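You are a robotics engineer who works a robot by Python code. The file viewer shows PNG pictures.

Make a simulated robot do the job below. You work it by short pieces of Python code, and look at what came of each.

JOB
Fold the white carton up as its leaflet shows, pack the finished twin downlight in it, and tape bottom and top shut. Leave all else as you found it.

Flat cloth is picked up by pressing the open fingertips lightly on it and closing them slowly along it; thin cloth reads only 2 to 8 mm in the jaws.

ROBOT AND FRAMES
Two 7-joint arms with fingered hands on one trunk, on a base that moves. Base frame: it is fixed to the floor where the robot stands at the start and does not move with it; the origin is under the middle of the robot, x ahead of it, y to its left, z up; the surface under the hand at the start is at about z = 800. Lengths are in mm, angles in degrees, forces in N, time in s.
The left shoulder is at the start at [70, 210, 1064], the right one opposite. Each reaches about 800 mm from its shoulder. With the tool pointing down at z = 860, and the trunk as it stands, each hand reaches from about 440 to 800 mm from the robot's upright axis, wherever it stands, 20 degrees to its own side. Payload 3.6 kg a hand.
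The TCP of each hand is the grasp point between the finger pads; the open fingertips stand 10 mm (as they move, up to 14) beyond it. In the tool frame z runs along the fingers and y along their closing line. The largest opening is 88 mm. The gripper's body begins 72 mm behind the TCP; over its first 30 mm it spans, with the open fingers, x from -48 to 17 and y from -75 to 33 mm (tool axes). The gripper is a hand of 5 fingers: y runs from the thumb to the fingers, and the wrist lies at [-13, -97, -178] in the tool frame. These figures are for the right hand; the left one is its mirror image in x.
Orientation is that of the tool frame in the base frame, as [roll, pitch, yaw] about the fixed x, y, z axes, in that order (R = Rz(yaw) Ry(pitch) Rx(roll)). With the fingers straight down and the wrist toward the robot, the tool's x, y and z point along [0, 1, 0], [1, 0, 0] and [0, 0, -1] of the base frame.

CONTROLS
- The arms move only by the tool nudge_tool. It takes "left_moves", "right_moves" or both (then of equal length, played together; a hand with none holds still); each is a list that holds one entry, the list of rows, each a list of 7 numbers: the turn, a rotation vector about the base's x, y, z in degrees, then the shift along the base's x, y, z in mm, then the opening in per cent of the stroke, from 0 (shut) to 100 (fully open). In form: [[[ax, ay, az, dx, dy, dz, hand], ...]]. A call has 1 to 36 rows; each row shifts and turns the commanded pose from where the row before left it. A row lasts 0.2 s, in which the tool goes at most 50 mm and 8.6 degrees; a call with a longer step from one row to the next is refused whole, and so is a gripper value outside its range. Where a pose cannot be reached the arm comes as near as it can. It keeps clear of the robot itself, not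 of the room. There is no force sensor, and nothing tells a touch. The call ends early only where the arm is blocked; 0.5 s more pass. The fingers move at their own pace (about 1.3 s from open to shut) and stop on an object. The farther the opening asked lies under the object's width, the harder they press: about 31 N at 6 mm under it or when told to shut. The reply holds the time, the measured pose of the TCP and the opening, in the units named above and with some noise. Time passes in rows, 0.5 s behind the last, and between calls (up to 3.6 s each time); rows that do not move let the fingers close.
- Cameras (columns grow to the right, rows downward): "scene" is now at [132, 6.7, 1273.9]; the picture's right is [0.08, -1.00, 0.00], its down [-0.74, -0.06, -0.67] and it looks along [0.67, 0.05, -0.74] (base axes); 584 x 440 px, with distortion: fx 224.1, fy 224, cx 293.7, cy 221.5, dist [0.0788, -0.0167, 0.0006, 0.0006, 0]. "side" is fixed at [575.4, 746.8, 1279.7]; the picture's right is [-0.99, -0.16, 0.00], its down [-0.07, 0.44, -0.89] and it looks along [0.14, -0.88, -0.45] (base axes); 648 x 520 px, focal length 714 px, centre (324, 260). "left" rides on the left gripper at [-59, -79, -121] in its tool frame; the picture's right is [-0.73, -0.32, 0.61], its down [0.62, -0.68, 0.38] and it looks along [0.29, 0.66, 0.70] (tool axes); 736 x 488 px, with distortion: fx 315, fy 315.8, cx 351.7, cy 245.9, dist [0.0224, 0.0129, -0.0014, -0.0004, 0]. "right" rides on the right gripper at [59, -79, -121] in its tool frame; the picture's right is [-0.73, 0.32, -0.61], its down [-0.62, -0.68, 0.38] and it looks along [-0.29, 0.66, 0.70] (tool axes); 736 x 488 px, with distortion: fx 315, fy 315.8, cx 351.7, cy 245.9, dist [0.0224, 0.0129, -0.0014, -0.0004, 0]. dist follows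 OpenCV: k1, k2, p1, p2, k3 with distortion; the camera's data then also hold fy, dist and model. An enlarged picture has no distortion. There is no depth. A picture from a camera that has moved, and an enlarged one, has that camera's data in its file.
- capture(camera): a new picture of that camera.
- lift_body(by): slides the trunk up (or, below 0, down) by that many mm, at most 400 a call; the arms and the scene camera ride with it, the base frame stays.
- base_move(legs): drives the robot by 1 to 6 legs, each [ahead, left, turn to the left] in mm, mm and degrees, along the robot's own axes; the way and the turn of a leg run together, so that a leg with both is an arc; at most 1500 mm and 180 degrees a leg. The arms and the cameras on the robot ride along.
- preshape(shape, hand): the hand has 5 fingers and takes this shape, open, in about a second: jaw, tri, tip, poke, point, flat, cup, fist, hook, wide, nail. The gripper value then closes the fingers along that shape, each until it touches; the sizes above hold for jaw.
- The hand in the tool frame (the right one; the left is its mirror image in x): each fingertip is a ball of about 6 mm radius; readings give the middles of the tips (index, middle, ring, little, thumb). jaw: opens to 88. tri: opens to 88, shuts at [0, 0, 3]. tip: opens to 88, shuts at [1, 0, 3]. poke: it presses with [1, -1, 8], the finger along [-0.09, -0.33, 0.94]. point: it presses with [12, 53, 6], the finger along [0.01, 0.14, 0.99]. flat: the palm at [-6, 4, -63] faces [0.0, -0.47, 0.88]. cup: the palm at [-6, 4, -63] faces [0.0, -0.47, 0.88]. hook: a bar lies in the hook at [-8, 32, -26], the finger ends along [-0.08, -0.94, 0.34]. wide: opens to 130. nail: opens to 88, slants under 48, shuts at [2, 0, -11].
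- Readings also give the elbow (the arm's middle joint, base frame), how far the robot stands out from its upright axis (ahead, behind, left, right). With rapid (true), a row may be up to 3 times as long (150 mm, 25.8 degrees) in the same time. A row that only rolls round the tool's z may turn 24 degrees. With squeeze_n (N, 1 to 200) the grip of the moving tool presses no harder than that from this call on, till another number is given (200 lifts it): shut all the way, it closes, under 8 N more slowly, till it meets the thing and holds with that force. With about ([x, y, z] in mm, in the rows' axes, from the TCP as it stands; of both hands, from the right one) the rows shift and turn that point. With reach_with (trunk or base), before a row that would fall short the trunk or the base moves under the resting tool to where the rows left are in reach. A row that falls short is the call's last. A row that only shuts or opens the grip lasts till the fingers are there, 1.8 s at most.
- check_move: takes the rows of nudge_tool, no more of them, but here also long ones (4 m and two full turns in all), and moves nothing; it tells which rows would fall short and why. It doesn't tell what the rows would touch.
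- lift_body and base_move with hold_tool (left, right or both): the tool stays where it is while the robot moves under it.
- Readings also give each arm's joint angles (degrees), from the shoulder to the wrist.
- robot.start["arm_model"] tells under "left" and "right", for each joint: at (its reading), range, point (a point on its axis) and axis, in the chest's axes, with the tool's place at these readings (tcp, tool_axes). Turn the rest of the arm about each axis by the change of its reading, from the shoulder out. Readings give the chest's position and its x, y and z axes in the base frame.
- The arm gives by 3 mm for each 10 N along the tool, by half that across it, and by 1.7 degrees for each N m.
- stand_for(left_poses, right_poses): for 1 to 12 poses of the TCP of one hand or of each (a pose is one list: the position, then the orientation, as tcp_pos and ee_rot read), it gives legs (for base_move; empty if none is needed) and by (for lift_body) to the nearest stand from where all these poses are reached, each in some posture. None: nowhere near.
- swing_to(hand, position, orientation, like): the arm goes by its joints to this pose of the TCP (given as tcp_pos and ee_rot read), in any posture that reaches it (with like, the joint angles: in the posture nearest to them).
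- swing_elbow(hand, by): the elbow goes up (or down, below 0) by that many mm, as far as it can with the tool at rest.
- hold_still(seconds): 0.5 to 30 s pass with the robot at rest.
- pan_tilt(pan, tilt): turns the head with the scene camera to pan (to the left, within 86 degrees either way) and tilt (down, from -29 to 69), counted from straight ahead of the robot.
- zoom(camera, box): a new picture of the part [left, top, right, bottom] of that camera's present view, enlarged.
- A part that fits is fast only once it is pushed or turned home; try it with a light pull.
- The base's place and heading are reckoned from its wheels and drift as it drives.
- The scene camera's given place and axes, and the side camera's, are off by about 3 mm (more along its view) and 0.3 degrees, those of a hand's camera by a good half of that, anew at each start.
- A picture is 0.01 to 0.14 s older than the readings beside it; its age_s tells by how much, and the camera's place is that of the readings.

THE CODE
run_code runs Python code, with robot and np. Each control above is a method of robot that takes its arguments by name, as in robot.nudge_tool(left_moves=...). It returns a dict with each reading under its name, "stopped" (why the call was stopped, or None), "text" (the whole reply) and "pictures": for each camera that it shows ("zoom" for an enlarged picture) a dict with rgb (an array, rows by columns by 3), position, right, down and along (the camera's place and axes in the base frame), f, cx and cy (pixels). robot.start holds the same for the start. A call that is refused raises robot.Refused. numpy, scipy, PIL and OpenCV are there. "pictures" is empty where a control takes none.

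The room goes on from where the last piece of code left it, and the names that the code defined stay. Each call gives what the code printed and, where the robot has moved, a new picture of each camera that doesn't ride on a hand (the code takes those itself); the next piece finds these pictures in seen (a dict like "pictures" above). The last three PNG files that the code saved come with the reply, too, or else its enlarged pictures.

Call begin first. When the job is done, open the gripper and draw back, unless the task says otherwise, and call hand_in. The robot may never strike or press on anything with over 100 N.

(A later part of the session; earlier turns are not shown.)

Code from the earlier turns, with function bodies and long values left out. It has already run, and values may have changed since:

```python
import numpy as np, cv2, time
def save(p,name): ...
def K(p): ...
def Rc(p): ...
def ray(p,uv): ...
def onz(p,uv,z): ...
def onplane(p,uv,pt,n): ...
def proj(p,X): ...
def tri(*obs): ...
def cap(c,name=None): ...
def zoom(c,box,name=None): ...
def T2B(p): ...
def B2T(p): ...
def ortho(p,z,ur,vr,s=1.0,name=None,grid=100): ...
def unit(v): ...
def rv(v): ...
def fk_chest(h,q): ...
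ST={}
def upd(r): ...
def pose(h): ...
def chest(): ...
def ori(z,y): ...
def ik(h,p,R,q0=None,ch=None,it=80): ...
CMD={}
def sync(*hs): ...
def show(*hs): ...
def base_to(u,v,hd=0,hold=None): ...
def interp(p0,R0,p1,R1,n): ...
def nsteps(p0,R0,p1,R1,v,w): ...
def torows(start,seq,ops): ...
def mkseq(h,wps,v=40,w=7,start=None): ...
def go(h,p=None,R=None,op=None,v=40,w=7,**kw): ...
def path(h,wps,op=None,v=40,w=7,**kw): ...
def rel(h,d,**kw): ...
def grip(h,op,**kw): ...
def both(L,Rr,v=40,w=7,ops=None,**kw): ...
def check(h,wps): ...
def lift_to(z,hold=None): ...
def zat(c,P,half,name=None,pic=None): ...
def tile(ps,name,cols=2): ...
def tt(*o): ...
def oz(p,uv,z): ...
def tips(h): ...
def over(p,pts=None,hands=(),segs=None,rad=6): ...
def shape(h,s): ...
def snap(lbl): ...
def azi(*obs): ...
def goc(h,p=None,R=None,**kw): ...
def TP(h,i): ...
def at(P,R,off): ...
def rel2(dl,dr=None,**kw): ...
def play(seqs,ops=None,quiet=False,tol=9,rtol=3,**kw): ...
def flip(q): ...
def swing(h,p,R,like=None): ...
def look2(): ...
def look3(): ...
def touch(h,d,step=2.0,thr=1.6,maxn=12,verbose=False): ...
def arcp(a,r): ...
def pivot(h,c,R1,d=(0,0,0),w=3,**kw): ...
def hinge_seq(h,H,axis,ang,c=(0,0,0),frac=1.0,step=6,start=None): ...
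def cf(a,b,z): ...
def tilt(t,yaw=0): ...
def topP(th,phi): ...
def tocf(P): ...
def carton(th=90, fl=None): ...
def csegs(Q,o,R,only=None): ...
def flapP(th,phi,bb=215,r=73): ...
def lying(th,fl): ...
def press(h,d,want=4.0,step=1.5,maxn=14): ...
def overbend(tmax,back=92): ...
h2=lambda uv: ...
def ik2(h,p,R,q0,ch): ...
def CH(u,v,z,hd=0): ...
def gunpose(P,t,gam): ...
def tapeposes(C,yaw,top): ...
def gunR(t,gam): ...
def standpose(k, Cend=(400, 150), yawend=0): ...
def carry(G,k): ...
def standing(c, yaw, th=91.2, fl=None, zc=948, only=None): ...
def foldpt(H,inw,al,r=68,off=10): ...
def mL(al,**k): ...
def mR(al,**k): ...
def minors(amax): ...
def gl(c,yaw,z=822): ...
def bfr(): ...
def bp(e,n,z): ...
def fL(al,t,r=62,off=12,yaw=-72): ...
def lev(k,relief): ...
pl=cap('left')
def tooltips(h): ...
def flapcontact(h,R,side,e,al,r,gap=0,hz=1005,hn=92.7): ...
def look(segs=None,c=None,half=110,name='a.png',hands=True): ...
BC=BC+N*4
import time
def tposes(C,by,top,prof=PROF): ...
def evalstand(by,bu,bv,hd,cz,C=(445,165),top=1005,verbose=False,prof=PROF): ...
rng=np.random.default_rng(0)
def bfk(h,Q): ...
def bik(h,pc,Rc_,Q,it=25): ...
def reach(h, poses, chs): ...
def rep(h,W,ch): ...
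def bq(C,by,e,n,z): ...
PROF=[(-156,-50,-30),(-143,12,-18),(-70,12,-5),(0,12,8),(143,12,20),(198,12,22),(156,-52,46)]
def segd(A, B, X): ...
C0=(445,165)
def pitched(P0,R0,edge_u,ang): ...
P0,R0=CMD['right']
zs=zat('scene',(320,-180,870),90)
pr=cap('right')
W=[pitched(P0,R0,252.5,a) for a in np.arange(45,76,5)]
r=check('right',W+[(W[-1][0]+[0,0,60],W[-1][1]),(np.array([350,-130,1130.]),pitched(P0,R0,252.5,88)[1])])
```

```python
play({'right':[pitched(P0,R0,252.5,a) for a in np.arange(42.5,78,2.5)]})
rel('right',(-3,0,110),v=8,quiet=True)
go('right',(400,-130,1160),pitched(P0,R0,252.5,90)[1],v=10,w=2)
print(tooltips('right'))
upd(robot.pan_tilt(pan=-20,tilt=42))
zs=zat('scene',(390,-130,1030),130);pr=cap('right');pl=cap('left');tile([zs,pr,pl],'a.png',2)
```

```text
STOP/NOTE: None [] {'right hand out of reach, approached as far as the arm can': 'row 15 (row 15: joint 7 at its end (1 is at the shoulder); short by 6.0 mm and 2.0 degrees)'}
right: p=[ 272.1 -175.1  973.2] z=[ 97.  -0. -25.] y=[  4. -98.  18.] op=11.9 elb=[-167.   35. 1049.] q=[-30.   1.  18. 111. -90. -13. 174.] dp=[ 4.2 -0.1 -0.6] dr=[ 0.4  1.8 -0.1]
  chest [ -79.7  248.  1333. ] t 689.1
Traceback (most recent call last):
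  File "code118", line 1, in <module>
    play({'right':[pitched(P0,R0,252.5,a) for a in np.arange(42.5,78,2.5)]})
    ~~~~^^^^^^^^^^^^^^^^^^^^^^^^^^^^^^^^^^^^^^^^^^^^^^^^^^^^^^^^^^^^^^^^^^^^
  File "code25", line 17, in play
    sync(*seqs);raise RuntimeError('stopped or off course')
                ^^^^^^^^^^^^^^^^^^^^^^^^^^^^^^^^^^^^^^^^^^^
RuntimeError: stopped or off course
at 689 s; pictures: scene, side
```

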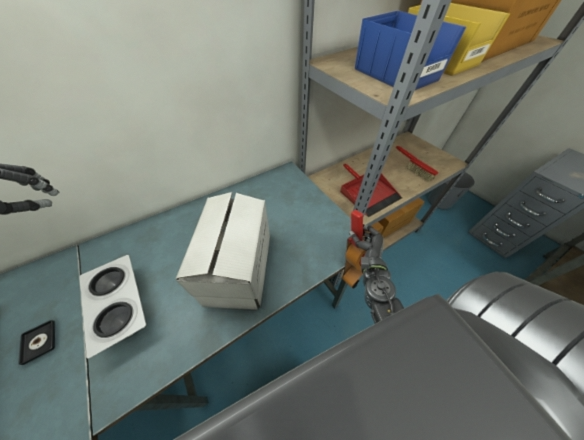

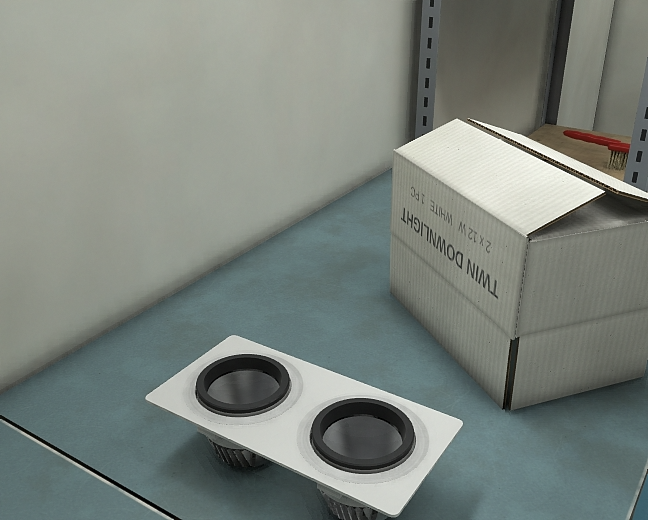

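```python
p,R=CMD['right'];Rup=pitched(P0,R0,252.5,90)[1]
W=[(p+[0,0,100],R),(np.array([340,-150,1130.]),R),(np.array([420,-120,1170.]),Rup)]
r=check('right',W)
if 'every row is in reach' in r['text']:
    path('right',W,v=9,w=2)
print(tooltips('right'))
upd(robot.pan_tilt(pan=-20,tilt=42))
zs=zat('scene',(410,-120,1040),130);pr=cap('right');pl=cap('left');tile([zs,pr,pl],'a.png',2)
```

```text
right every row is in reach
right fingertips at the last pose, as now bent (base frame): [[334.0, -292.0, 1179.0], [332.0, -293.0, 1166.0], [330.0, -293.0, 1150.0], [319.0, -290.0, 1139.0], [343.0, -268.0, 1169.0]]
right: p=[ 421.1 -119.4 1169.4] z=[100.  -0.  -0.] y=[ -0. -98.  19.] op=11.5 elb=[ -29.  -36. 1034.] q=[ -2.  13.  -3. 121. -54. -43. 138.] dp=[ 1.1  0.6 -0.6] dr=[ 0.2  0.2 -0.1]
  chest [ -78.4  250.3 1332.5] t 696.4
[[  4.2  11.6   3.3]
 [ -6.4   9.6   2.4]
 [-23.3   6.7  -0.1]
 [-34.2   6.3 -11. ]
 [  1.3 -16.4   2.3]]
at 698 s; pictures: scene, side, a.png
```

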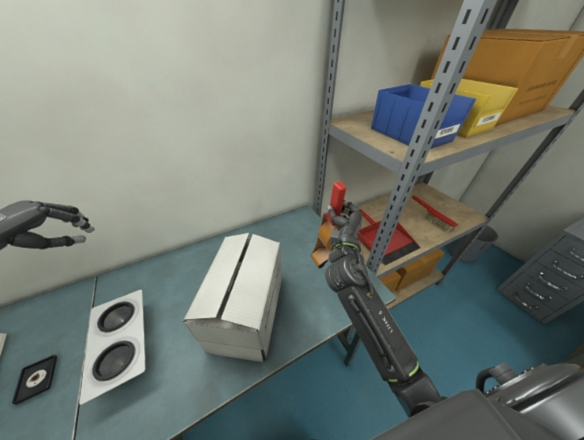

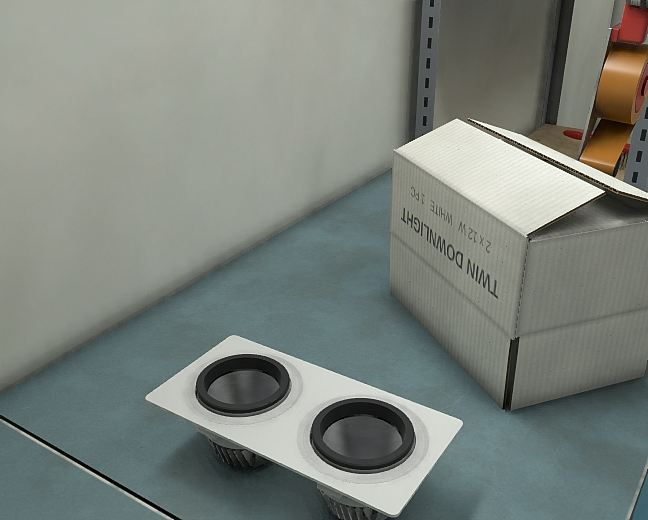

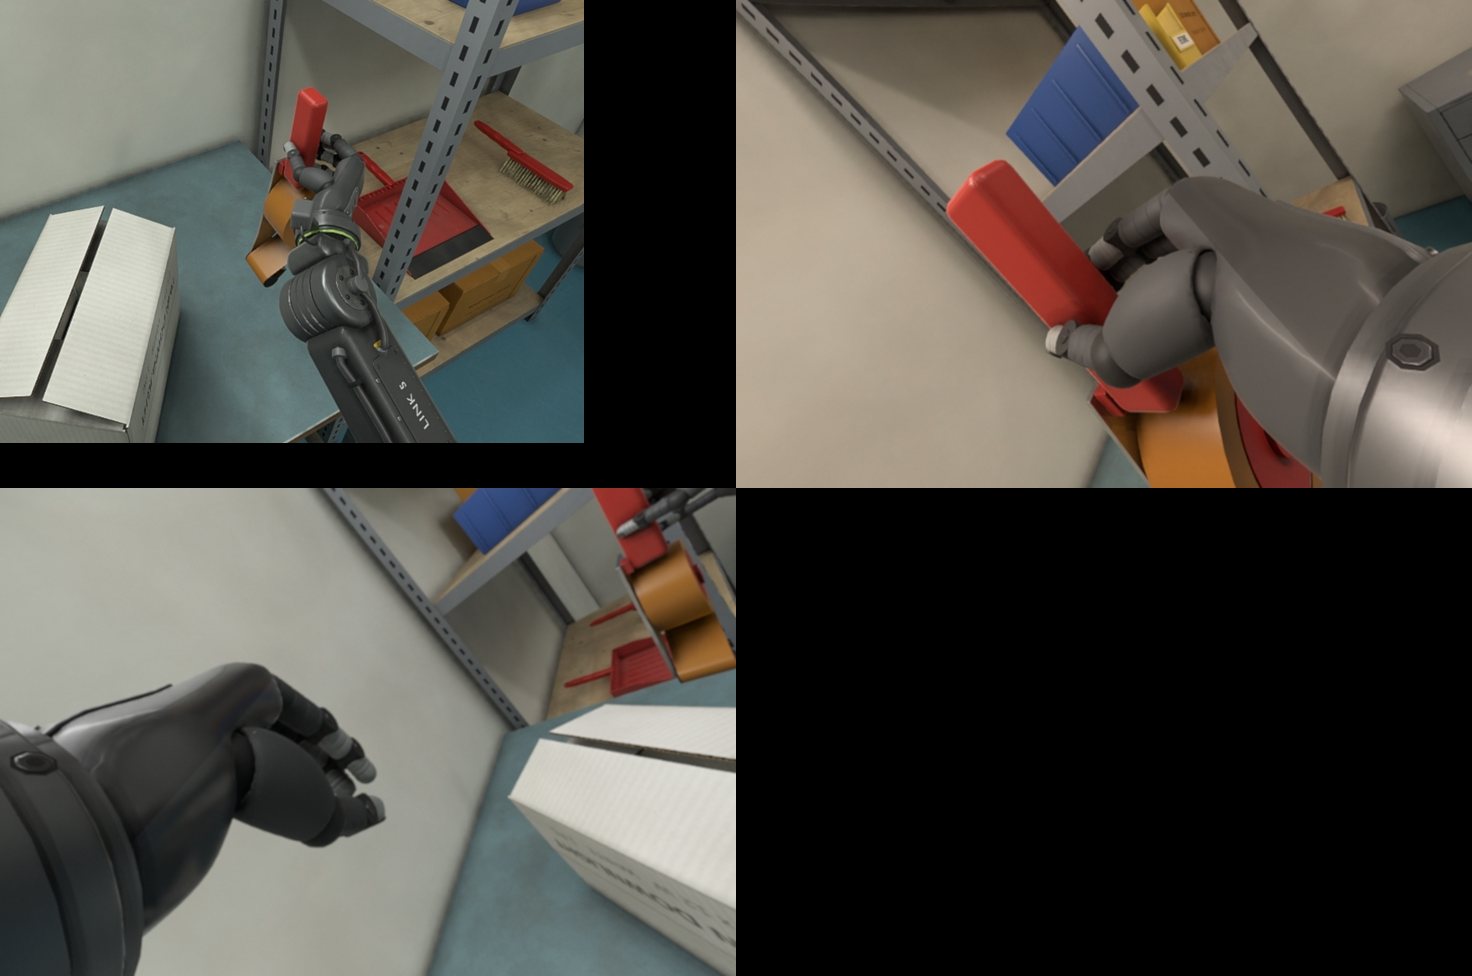

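```python
def circ(c,r,z,n=20):
    a=np.linspace(0,2*np.pi,n+1);p=np.c_[c[0]+r*np.cos(a),c[1]+r*np.sin(a),np.full(n+1,z)];return [(p[i],p[i+1]) for i in range(n)]
def boxs(lo,hi):
    c=np.array([[x,y,z] for x in (lo[0],hi[0]) for y in (lo[1],hi[1]) for z in (lo[2],hi[2])],float)
    return [(c[i],c[j]) for i in range(8) for j in range(i+1,8) if bin(i^j).count('1')==1]
GM=circ((0,0),12.3,-26,12)+circ((0,0),12.3,26,12)+circ((105.6,57.6),53.7,-24)+circ((105.6,57.6),53.7,24)+boxs((166,17.9,-14),(294,38.9,18))+[(np.array([12,25.8,-26.]),np.array([12,25.8,26.]))]
PINCH=np.array([219,28.4,6.])
def gun_in_tool(g):
    Rg=rv(g[:3]);return Rg,np.array(g[3:6],float)-Rg@PINCH
G=np.array([0,0,10,0,-3,0.])
def gun_world(g=None,pr_=None):
    Rg,tg=gun_in_tool(G if g is None else g);p,R=pr_ or pose('right');return p+R@tg,R@Rg
def gsegs(g=None):
    o,R=gun_world(g);return [(o+R@a,o+R@b) for a,b in GM]
def gpose(P,t,gam,g=None):
    # roller centre at P, gun X leaning by gam toward the travel direction t
    t=unit(t);up=np.array([0,0,1.]);z=np.cross(t,up);a=np.radians(gam);x=up*np.cos(a)+t*np.sin(a);Rw=np.stack([x,np.cross(z,x),z],1)
    Rg,tg=gun_in_tool(G if g is None else g);R=Rw@Rg.T;return np.array(P,float)-R@tg,R
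E,N=bfr()
W=[(np.array([500,-90,1250.]),rv([0,0,25])@Rup),gpose(bp(160,0,1075),-E,0)]
print(W[-1][0]);r=check('right',W)
if 'every row is in reach' in r['text']: path('right',W,v=12,w=2.5)
upd(robot.pan_tilt(pan=-10,tilt=35))
o,Rw=gun_world();c=o+Rw@[130,20,0]
PZ=[zat('scene',c,90),zat('side',c,200),zat('left',c,170),cap('right')]
tile([over(p,segs=gsegs()) for p in PZ],'a.png',2)
```

```text
[ 605.7   62.4 1294.5]
right every row is in reach
right fingertips at the last pose, as now bent (base frame): [[588.0, -198.0, 1302.0], [587.0, -200.0, 1290.0], [586.0, -200.0, 1274.0], [576.0, -206.0, 1262.0], [573.0, -176.0, 1293.0]]
right: p=[ 606.2   64.8 1294.9] z=[57. 82.  0.] y=[ 81. -56.  17.] op=10.5 elb=[ 167. -145. 1186.] q=[ 53.  33. -44.  88.  18. -16. 119.] dp=[0.5 2.4 0.4] dr=[ 0.2  0.2 -0.2]
  chest [ -78.2  249.4 1332.5] t 703.4
at 704 s; pictures: scene, side, a.png
```

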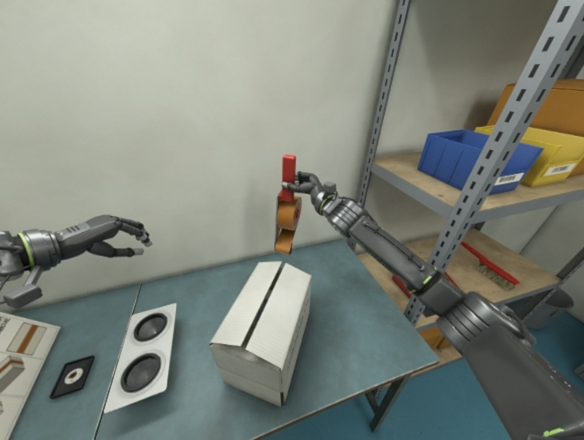

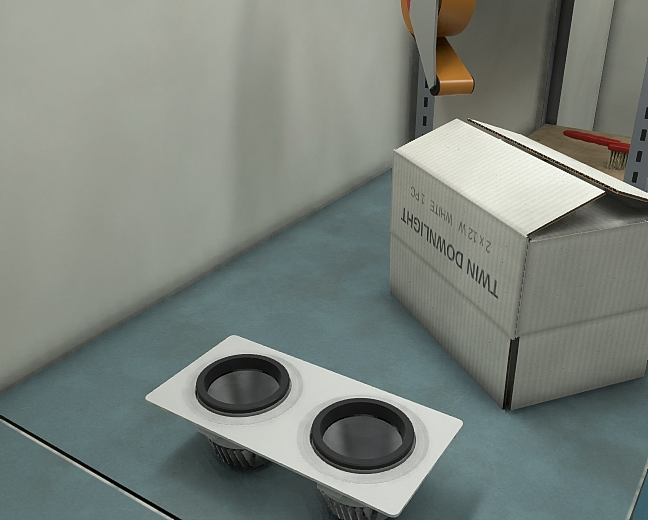

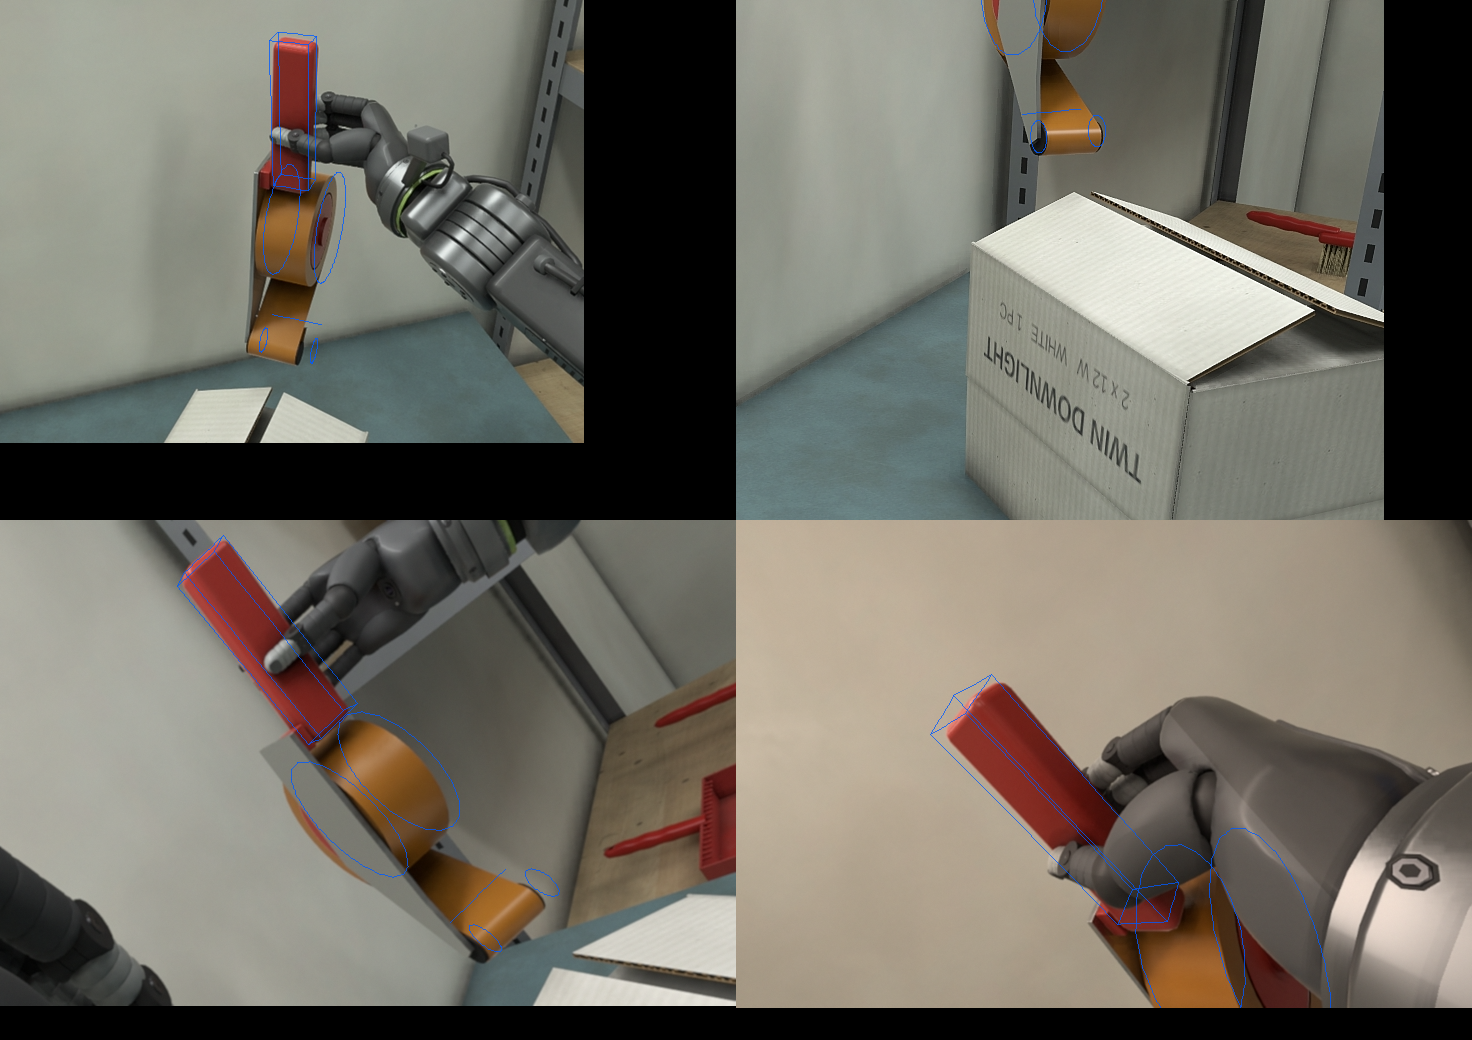

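```python
from scipy.optimize import minimize
def cylp(c,r,z0,z1,n=24):
    a=np.linspace(0,2*np.pi,n,endpoint=False);return np.vstack([np.c_[c[0]+r*np.cos(a),c[1]+r*np.sin(a),np.full(n,z)] for z in (z0,z1)])
def rbox(lo,hi,r=4):
    lo=np.array(lo,float)+r;hi=np.array(hi,float)-r;d=np.array([[i,j,k] for i in (-1,0,1) for j in (-1,0,1) for k in (-1,0,1) if (i,j,k)!=(0,0,0)],float);d/=np.linalg.norm(d,axis=1)[:,None]
    return np.array([np.where(x>0,hi,lo)+r*x for x in d]+[np.where(x>=0,hi,lo)+r*x for x in d]+[np.array([a,b,c])+r*x for a in (lo[0],hi[0]) for b in (lo[1],hi[1]) for c in (lo[2],hi[2]) for x in d])
from scipy.spatial import ConvexHull
hb=rbox((166,17.9,-14),(294,38.9,18));hb=hb[ConvexHull(hb).vertices]
PARTS={'handle':hb,'roll':cylp((105.6,57.6),53.7,-24,24),'roller':cylp((0,0),12.6,-24,24,16)}
def wmap(rgb):
    f=rgb.astype('f4');mx=f.max(2);mn=f.min(2);s=(mx-mn)/(mx+1);warm=(f[...,0]>=f[...,1])&(f[...,0]>f[...,2])
    w=np.where(warm&(s>0.5)&(mx>45),1.,np.where(mx>110,-1.,np.where(warm|(s<0.15),-0.15,-1.))).astype('f4');return cv2.GaussianBlur(w,(0,0),0.8)
def gfit(views,g0,prior=(0.02,0.02,0.02,0.05,0.05,0.05),pr_=None):
    pr_=pr_ or pose('right');Wm=[wmap(p['rgb']) for p,_ in views];g0=np.array(g0,float)
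    def cost(g):
        o,R=gun_world(g,pr_);c=0
        for (p,parts),w in zip(views,Wm):
            m=np.zeros(w.shape,'u1');d=(T2B(o+R@[150,20,0])-p['position'])@p['along'];s=(d/p['f'])**2
            for k in parts:
                uv=proj(p,T2B(PARTS[k]@R.T+o));cv2.fillConvexPoly(m,cv2.convexHull(np.round(uv*16).astype('i4')),255,cv2.LINE_AA,4)
            c-=float((m.astype('f4')*w).sum())/255*s/50
        return c+np.sum(np.array(prior)*(g-g0)**2)
    g=g0
    for sc in (2.0,0.7):
        g=minimize(cost,g,method='Nelder-Mead',options={'initial_simplex':np.vstack([g,g+np.eye(6)*sc]),'maxfev':350,'xatol':0.03,'fatol':0.01}).x
    return g
t0=time.time()
G=gfit([(PZ[0],['handle','roll','roller']),(PZ[2],['handle','roller']),(PZ[3],['handle'])],[0,4,11,-4,-3,0]);print(G,time.time()-t0)
o,Rw=gun_world();print(o,Rw.round(3))
tile([over(p,segs=gsegs()) for p in PZ],'a.png',2)
```

```text
[ 3.   4.1  9.8 -3.8 -1.5  2.1] 1.0378341674804688
[ 588.1   88.6 1073.1] [[-0.   0.9  0.5]
 [-0.1 -0.5  0.9]
 [ 1.   0.   0.1]]
at 704 s; pictures: a.png
```

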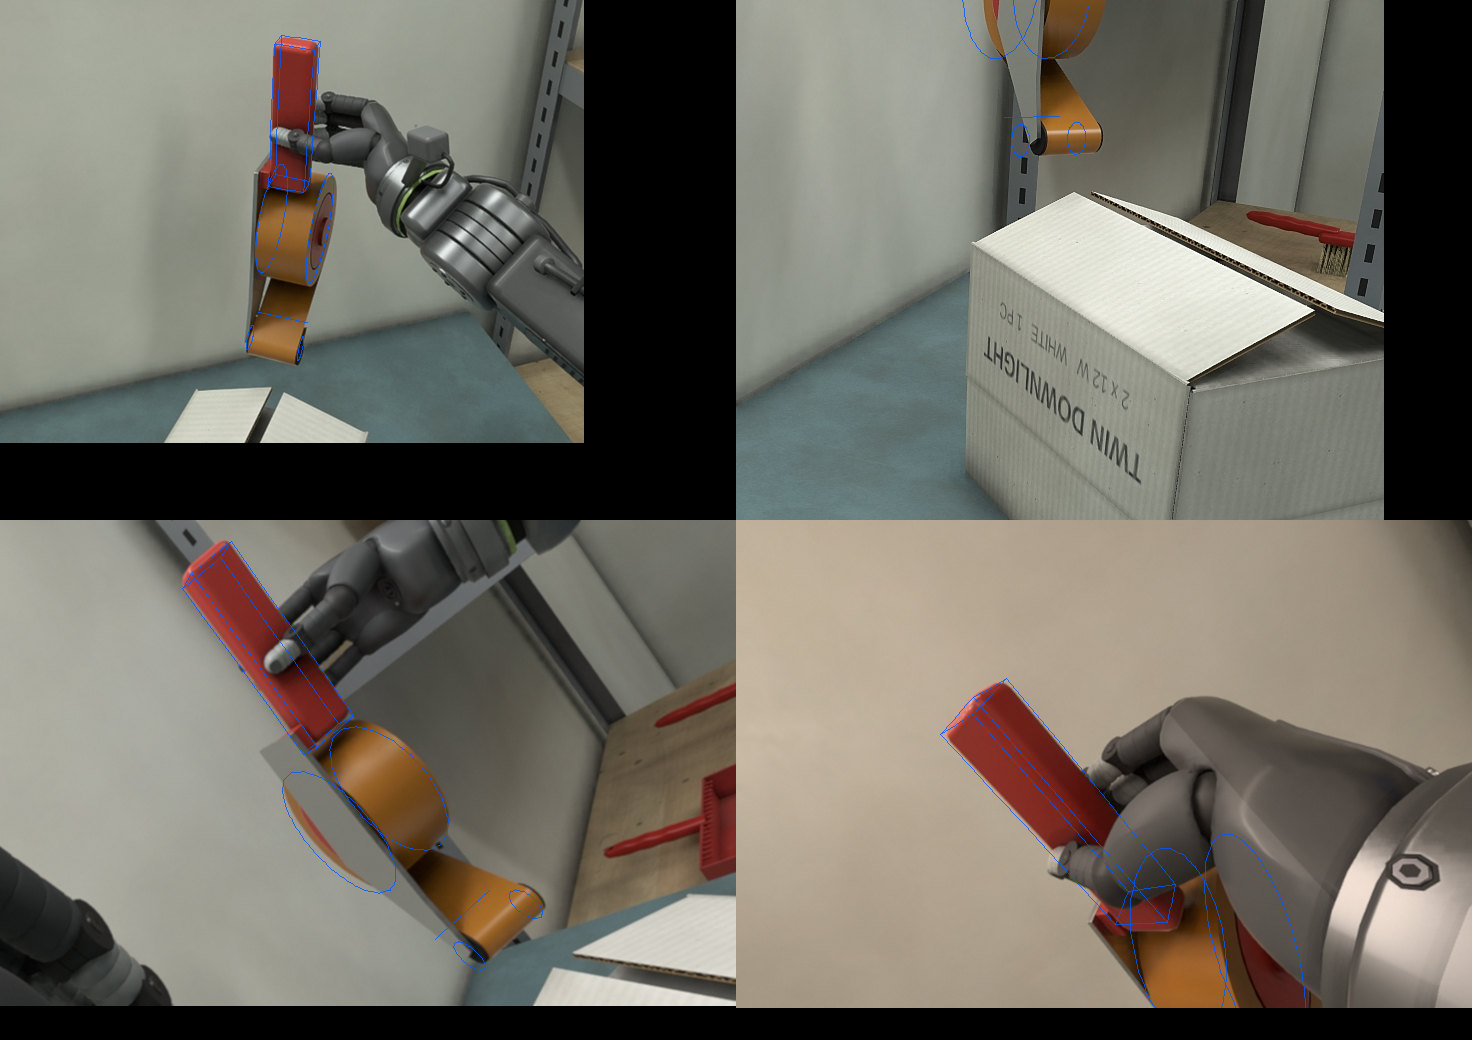

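```python
np.set_printoptions(precision=2,suppress=True)
PARTS['tape']=np.array([[10.9,-5.8,-24],[10.9,-5.8,24],[58.2,82.9,24],[58.2,82.9,-24]],float)
GM+= [(PARTS['tape'][0],PARTS['tape'][3]),(PARTS['tape'][1],PARTS['tape'][2])]
ALL=['handle','roll','roller','tape']
G=gfit([(PZ[0],ALL),(PZ[2],['handle','roller','tape']),(PZ[2],['roller']),(PZ[3],['handle'])],G,prior=[.005]*6);print(G)
def gmeas(name=None,left=True,upd_=False):
    global G
    o,Rw=gun_world();c=o+Rw@[130,20,0];P=[zat('scene',c,95),zat('left',c,170),cap('right')]
    V=[(P[0],ALL),(P[2],['handle'])]+([(P[1],['roller','tape'])]*2 if left else [])
    g=gfit(V,G,prior=[.02,.01,.002,.03,.03,.03]);o,Rw=gun_world(g);E,N=bfr();d=o-BC
    print('g',g,'roller e,n,z',np.array([d@E,d@N,o[2]]),'lean',round(np.degrees(np.arctan2(-Rw[:,0]@E,Rw[2,0])),1),'axis e,z',np.degrees(np.array([Rw[:,2]@E,Rw[2,2]])))
    if name: tile([over(p,segs=gsegs(g)) for p in P]+[cap('side')],name,2)
    if upd_: G=g
    return g
for gam in (-30,0,30,0):
    go('right',*gpose(bp(100+gam*1.5,0,1085),-E,gam),v=15,w=3,quiet=True);print(gam,end=' ');g=gmeas('a.png' if gam==-30 else ('b.png' if gam==30 else None))
show('right')
```

```text
[ 3.3   3.34 10.4  -2.09 -1.41  1.62]
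-30 g [-0.67  5.89  2.14  0.15 -0.11  3.08] roller e,n,z [  85.36   14.18 1069.69] lean -21.5 axis e,z [4.03 0.87]
0 g [ 2.56  4.44 17.24 -1.41  2.94  3.28] roller e,n,z [  78.22   11.52 1090.8 ] lean -7.0 axis e,z [0.9  1.31]
30 g [-7.61  1.63 18.4  -3.85 -2.11  0.86] roller e,n,z [ 115.69    7.78 1073.77] lean 21.9 axis e,z [10.14  4.31]
0 g [ 1.22  4.37  9.96 -4.48  0.32  3.49] roller e,n,z [ 104.31    8.33 1084.25] lean 0.7 axis e,z [1.66 0.95]
right: p=[ 554.38   98.4  1308.2 ] z=[61. 79. -6.] y=[ 78. -59.  19.] op=10.8 elb=[ 151. -157. 1184.] q=[ 51.  36. -45. 105.   5. -33. 130.] dp=[0.8  2.3  1.81] dr=[-0.34 -0.01  0.29]
  chest [ -78.28  249.32 1332.7 ] t 715.5
at 715 s; pictures: scene, side, a.png, b.png
```

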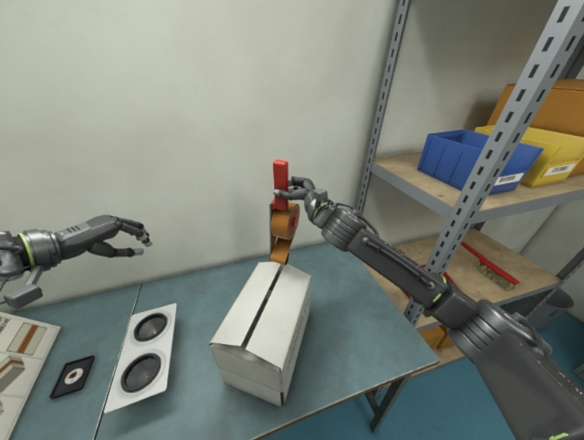

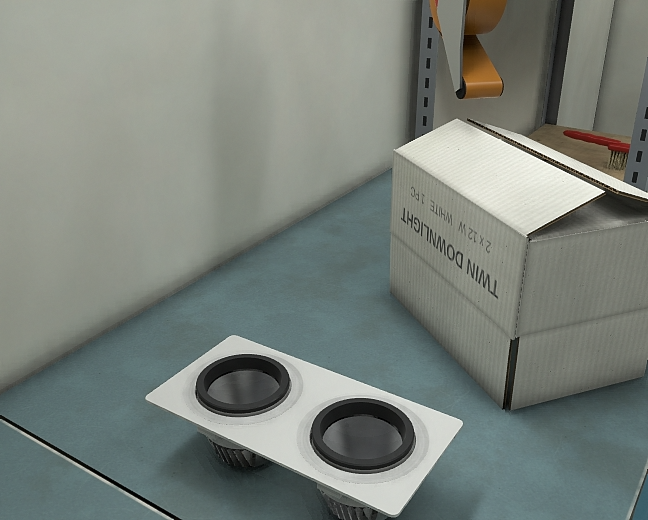

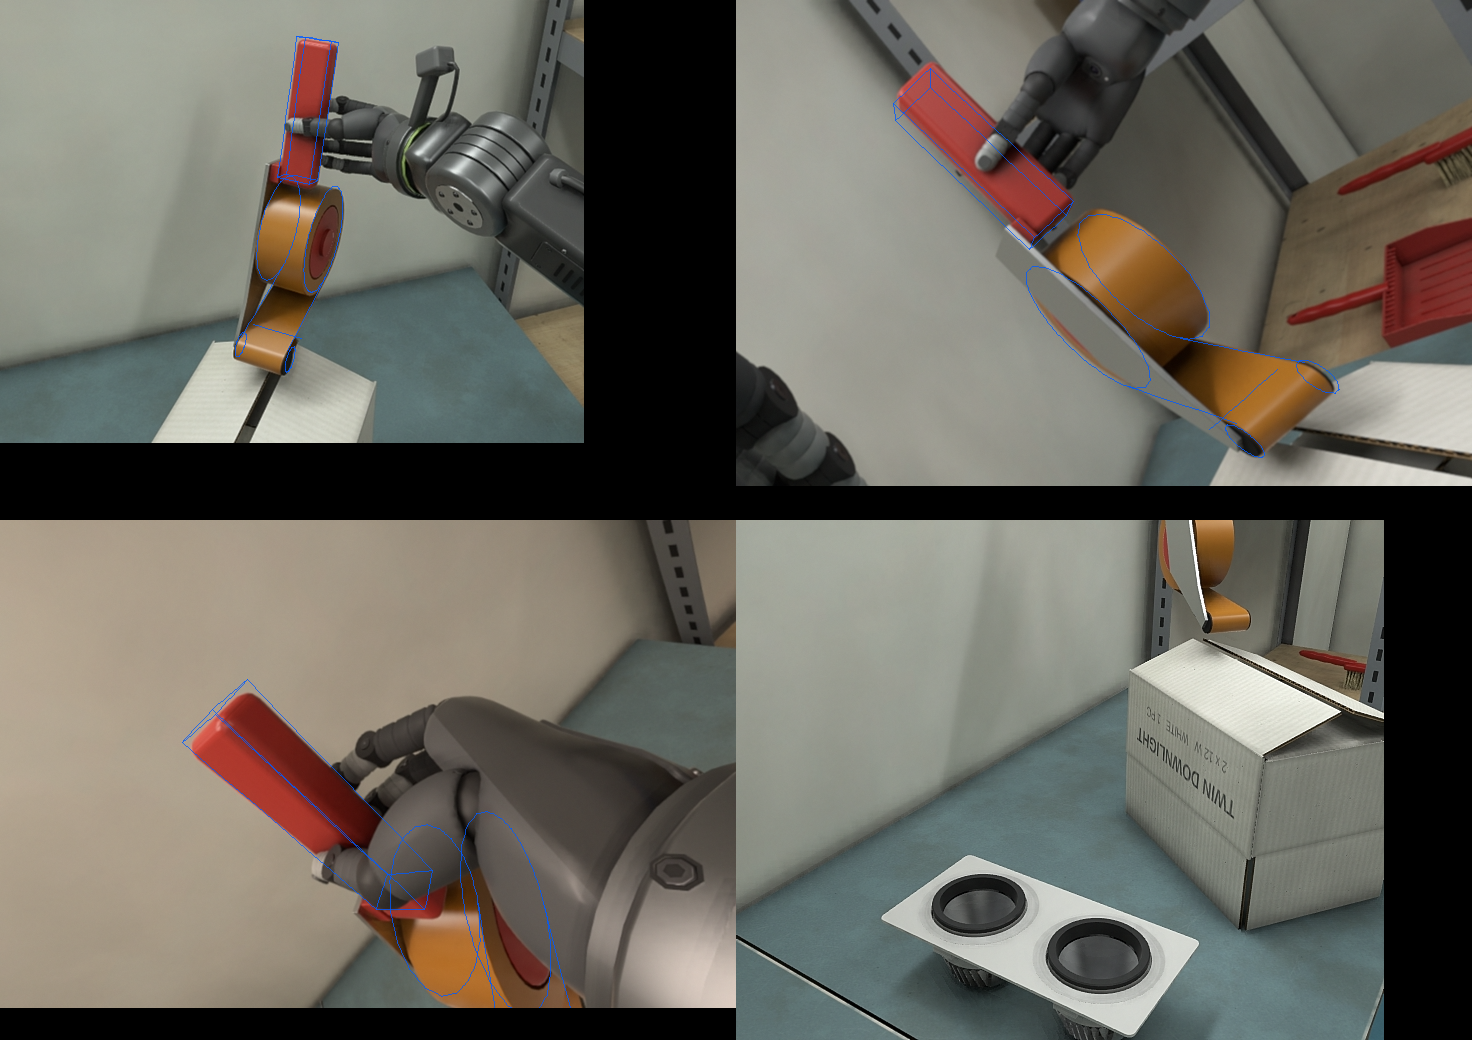

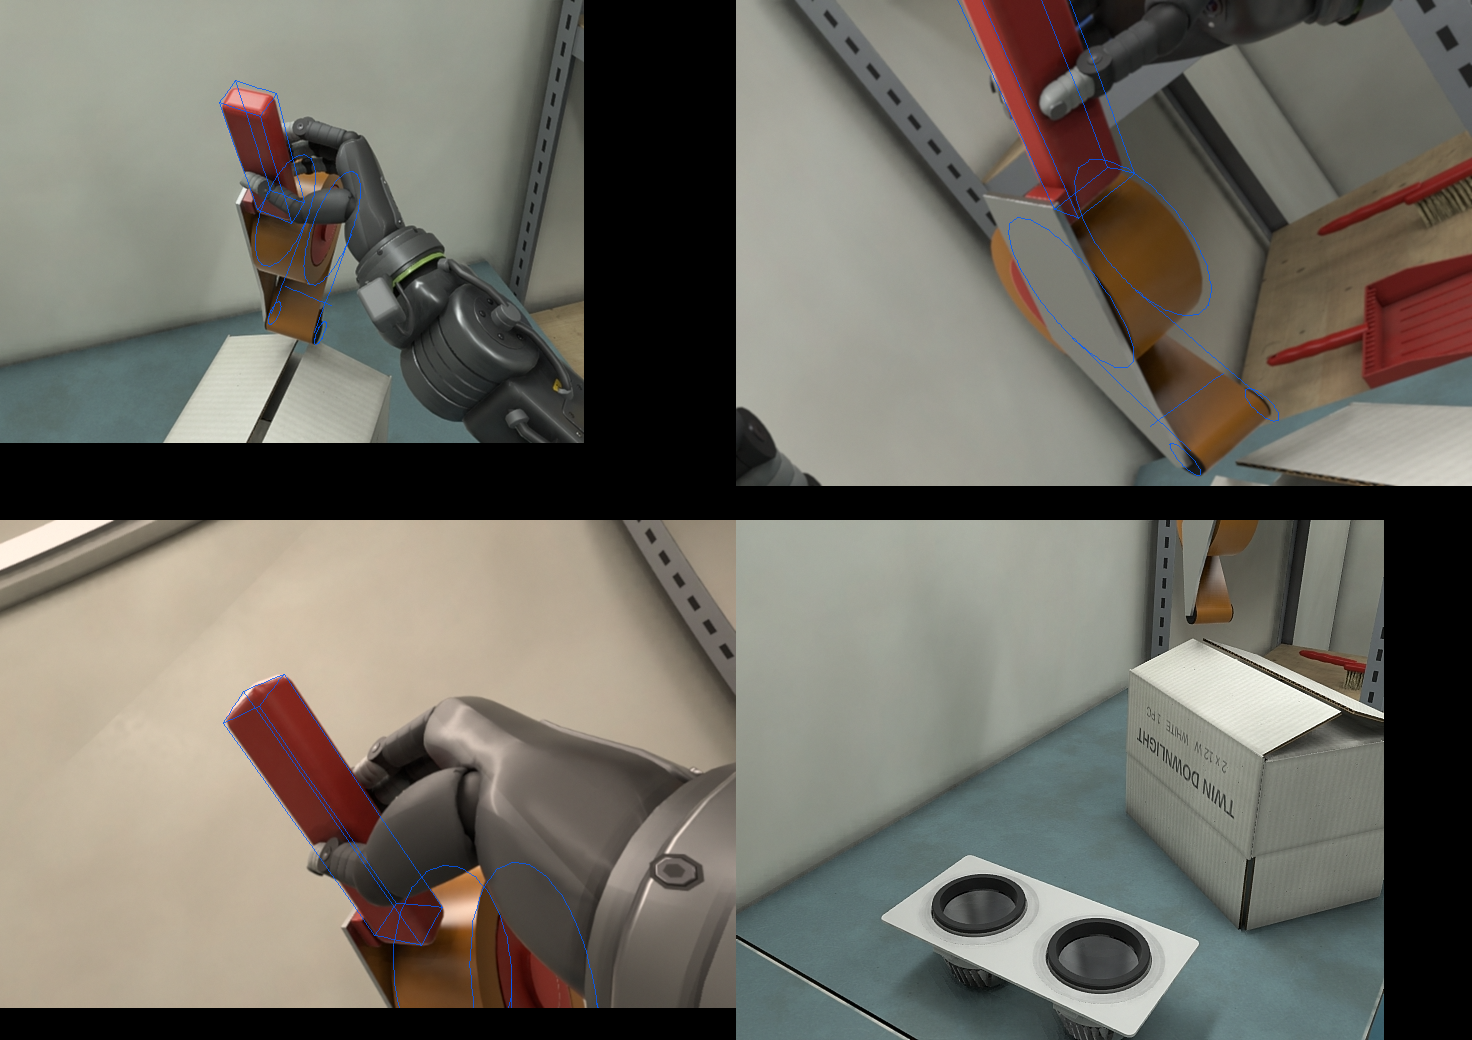

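```python
go('left',(500,400,1200),tilt(60,-30),v=20,w=5,quiet=True)
ims=[]
for s in ('hook','cup','flat'):
    shape('left',s);print(s,'open',ST['left_opening'],np.array(ST['left_fingertips']).round().tolist())
    p,R=pose('left');ims.append(zat('scene',p+R@[0,10,-45],55))
    for o in (50,0):
        grip('left',o,quiet=True);print('  ',o,ST['left_opening'],np.array(ST['left_fingertips']).round().tolist())
        ims.append(zat('scene',p+R@[0,10,-45],55))
tile(ims,'a.png',3)
```

```text
hook open 40.0 [[-7.0, 30.0, -13.0], [9.0, 34.0, -6.0], [24.0, 27.0, -13.0], [39.0, 21.0, -24.0], [-41.0, 40.0, -36.0]]
   50 19.6 [[-6.0, 8.0, -28.0], [9.0, 11.0, -26.0], [23.0, 7.0, -29.0], [36.0, 4.0, -38.0], [-38.0, 42.0, -36.0]]
   0 0.9 [[-6.0, 3.0, -46.0], [9.0, 2.0, -45.0], [22.0, -1.0, -47.0], [37.0, -0.0, -52.0], [-36.0, 44.0, -36.0]]
cup open 42.2 [[-15.0, 79.0, -19.0], [7.0, 87.0, -14.0], [31.0, 77.0, -14.0], [51.0, 55.0, -24.0], [-45.0, 35.0, -31.0]]
   50 32.1 [[-15.0, 71.0, -10.0], [8.0, 78.0, -6.0], [30.0, 72.0, -10.0], [52.0, 54.0, -22.0], [-45.0, 33.0, -29.0]]
   0 0.0 [[-10.0, 32.0, 1.0], [8.0, 32.0, 8.0], [26.0, 34.0, 3.0], [43.0, 21.0, -12.0], [-45.0, 33.0, -29.0]]
flat open 80.6 [[-9.0, 76.0, -16.0], [9.0, 84.0, -11.0], [27.0, 79.0, -15.0], [45.0, 58.0, -25.0], [-36.0, 46.0, -38.0]]
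   50 80.6 [[-10.0, 80.0, -20.0], [8.0, 88.0, -17.0], [27.0, 82.0, -20.0], [46.0, 64.0, -30.0], [-34.0, 47.0, -39.0]]
   0 80.6 [[-10.0, 80.0, -20.0], [8.0, 88.0, -17.0], [27.0, 82.0, -20.0], [46.0, 64.0, -30.0], [-34.0, 47.0, -39.0]]
at 739 s; pictures: scene, side, a.png
```

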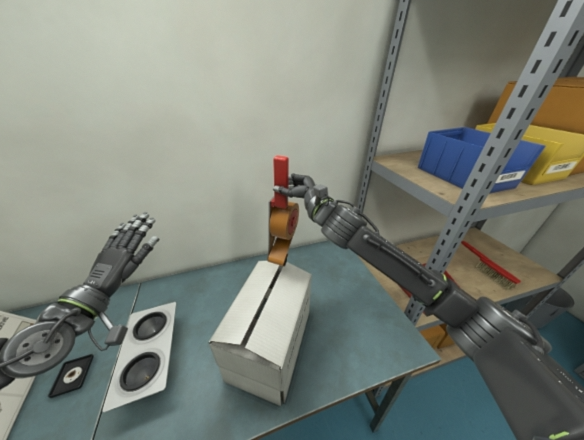

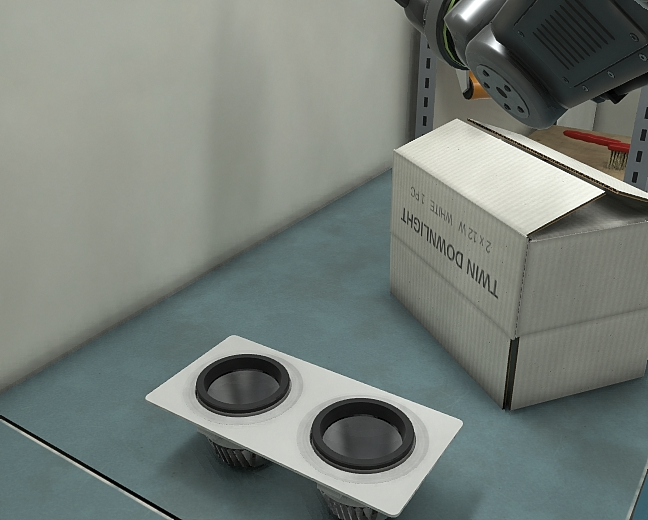

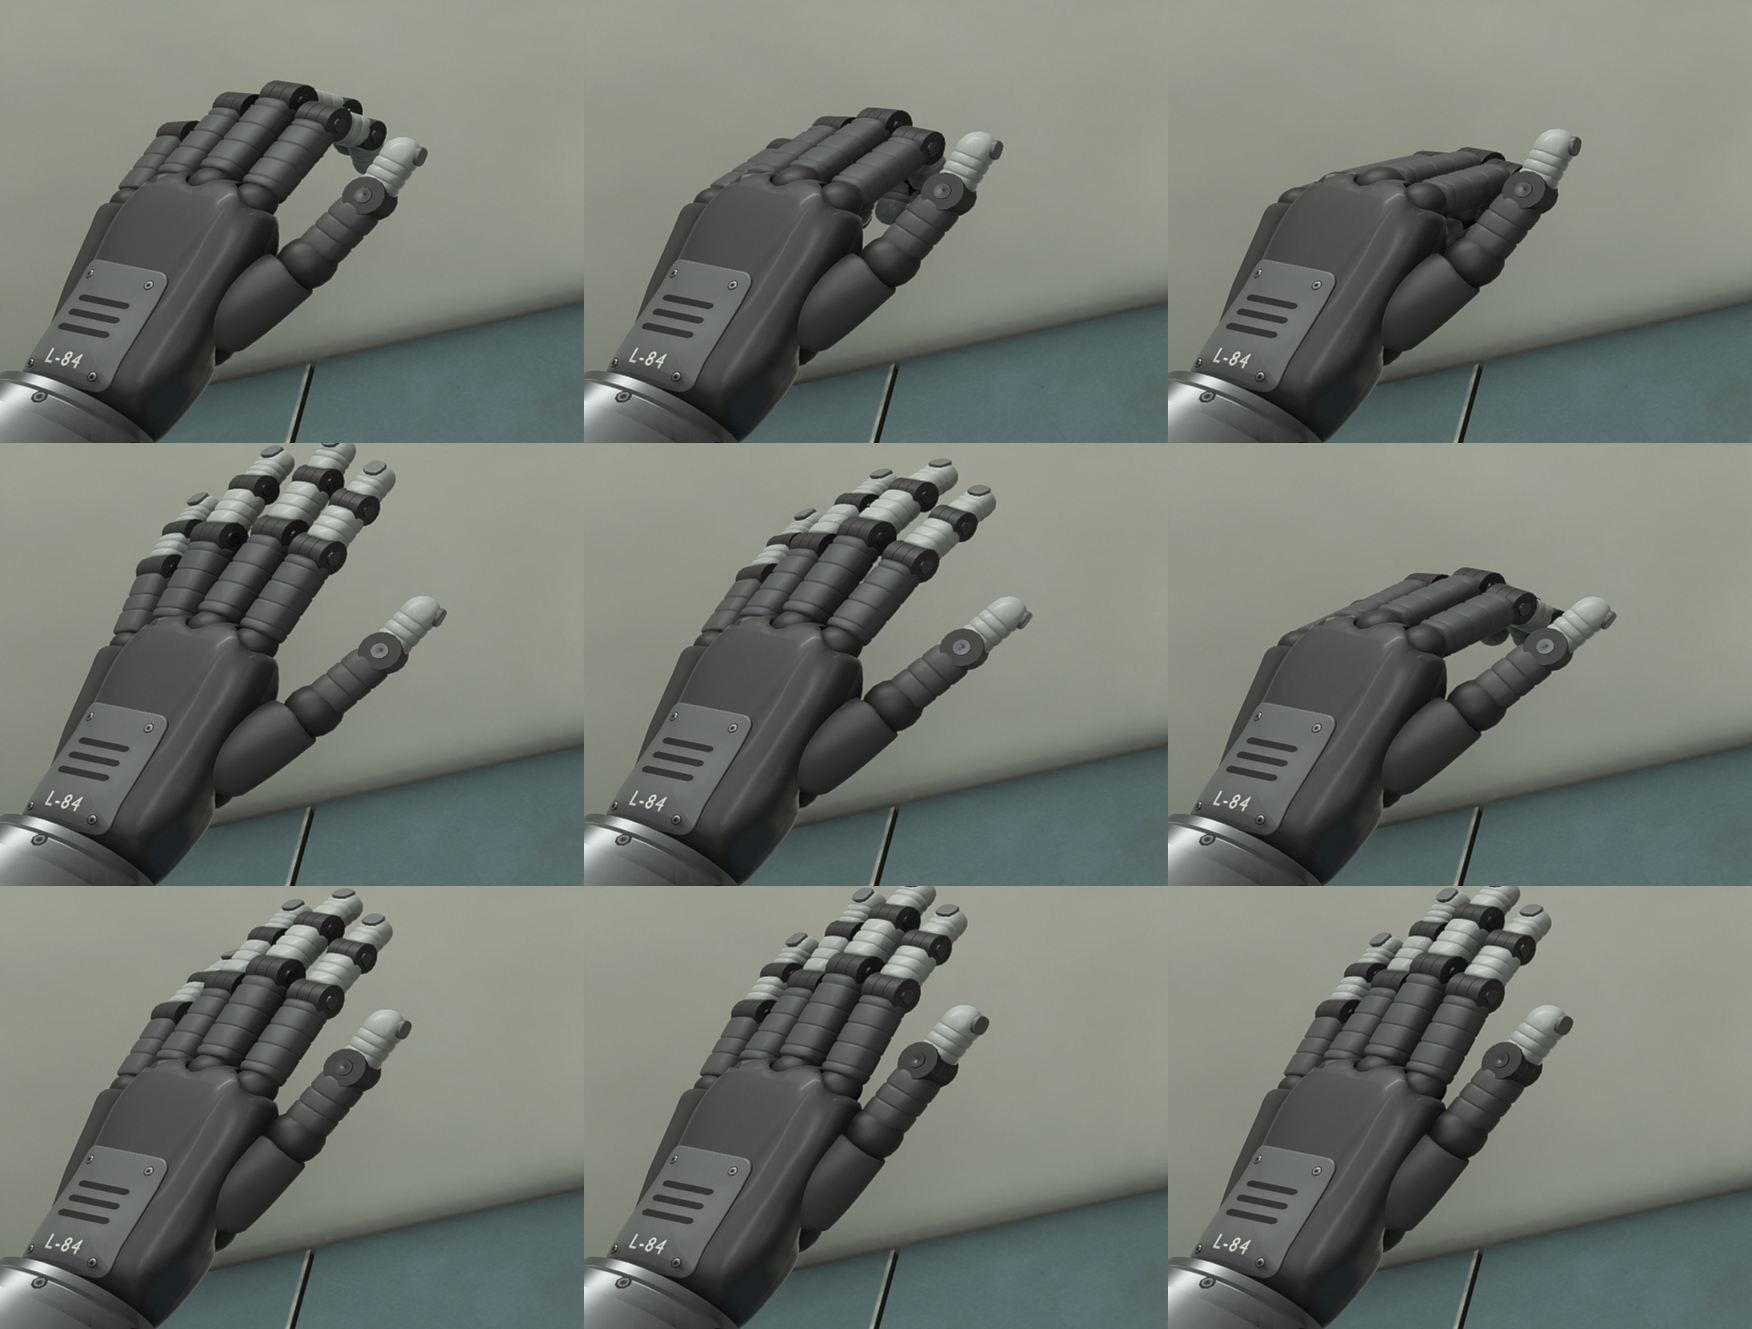

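```python
shape('left','jaw')
def gworld(P,t,gam):
    t=unit(t);up=np.array([0,0,1.]);z=np.cross(t,up);a=np.radians(gam);x=up*np.cos(a)+t*np.sin(a);return np.array(P,float),np.stack([x,np.cross(z,x),z],1)
def hookgrip(phi):
    # gun axes in the tool frame; phi=62: palm normal = -Y
    Rg=rv([-phi,0,0]);return Rg,np.array([-10,18,-42.])-Rg@np.array([215,28.4,2])
def rollgrip():
    return np.eye(3),-np.array([105.6,57.6,0])
def search(gr,byr,n=700,LP=LP,prof=PROF,zr=(1180,1400),top=1005,ur=(-200,40),vr=(-50,450)):
    Rg,tg=gr;X=np.c_[rng.uniform(*byr,n),rng.uniform(*ur,n),rng.uniform(*vr,n),np.zeros(n),rng.uniform(*zr,n)]
    PP=[];CC=[];PL=[];CL=[];GP=[]
    for x in X:
        t=rv([0,0,x[0]-90])@[-1,0,0.];GW=[gworld(np.array([*C0,top+z])+t*s,t,g) for s,z,g in prof];W=[(P-Rw@Rg.T@tg,Rw@Rg.T) for P,Rw in GW]
        ch=CH(x[1],x[2],x[4],x[3]);PP+=W;CC+=[ch]*len(W)
        PL+=[(bq(C0,x[0],e,n_,top+9),tilt(t_,x[0]-90+y)) for e,n_,t_,y in LP];CL+=[ch]*len(LP)
        GP.append([P+Rw@np.array(o,float) for P,Rw in GW[3:] for o in ((294,28,16),(219,28,20),(105,57,28))])
    M,Q,P=reach('right',PP,CC);M=M.reshape(n,-1)
    ML,QL,PLp=reach('left',PL,CL);ML=ML.reshape(n,-1);PLp=PLp.reshape(n,len(LP),7,3)+X[:,None,None,[1,2,4]]
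    GP=np.array(GP);D=np.stack([segd(PLp[:,k,3],PLp[:,k,5],GP) for k in (2,3)],1)
    s1=np.minimum(M[:,:3].min(1),ML[:,:2].max(1)+8);s2=np.minimum(M[:,2:].min(1),np.minimum(ML[:,2:]+8,(D-90)/2).max(1))
    sc=np.minimum(s1,s2);print(np.c_[X[:,[0,1,2,4]],M,ML,D][np.argsort(-sc)[:6]].round().astype(int))
print(hookgrip(62)[0].round(2))
search(hookgrip(62),(10,80))
search(rollgrip(),(40,100))
```

```text
[[ 1.   -0.    0.  ]
 [ 0.    0.47  0.88]
 [-0.   -0.88  0.47]]
[[  35  -54  258 1191   18   25   38   22    5    6    7   10   14   12   24   77  109]
 [  50   37  126 1386    7   25   39   20    9    6    4   39   32   41   48  175  132]
 [  36   14  190 1393   15   27   33   15   10    9    4   24   27   22   32  106  119]
 [  36  -40  211 1287   17   29   38   19    7   10    4   19   22   18   30   74   97]
 [  41  -14  191 1278   16   26   36   16    3    5    2   26   29   31   39  138  129]
 [  40   19  177 1341   18   31   30   12    4    4    2   29   32   32   41  147  128]]
[[  68   35  128 1380   28   37   38   29   22   23   24   32   27   46   35  183  132]
 [  61  -17  175 1394   27   39   42   36   26   25   20   28   29   37   41  183  132]
 [  68   21   98 1366   23   32   32   32   24   20   19   33   27   48   36  183  132]
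 [  55  -92  161 1335   23   35   27   32   18   17   17   23   26   26   36  136  130]
 [  50   -5  229 1399   42   45   40   30   26   18   17   18   20   24   31  177  132]
 [  62   13  125 1335   34   32   26   24   19   17   19   35   28   50   37  183  132]]
at 741 s; pictures: scene, side
```

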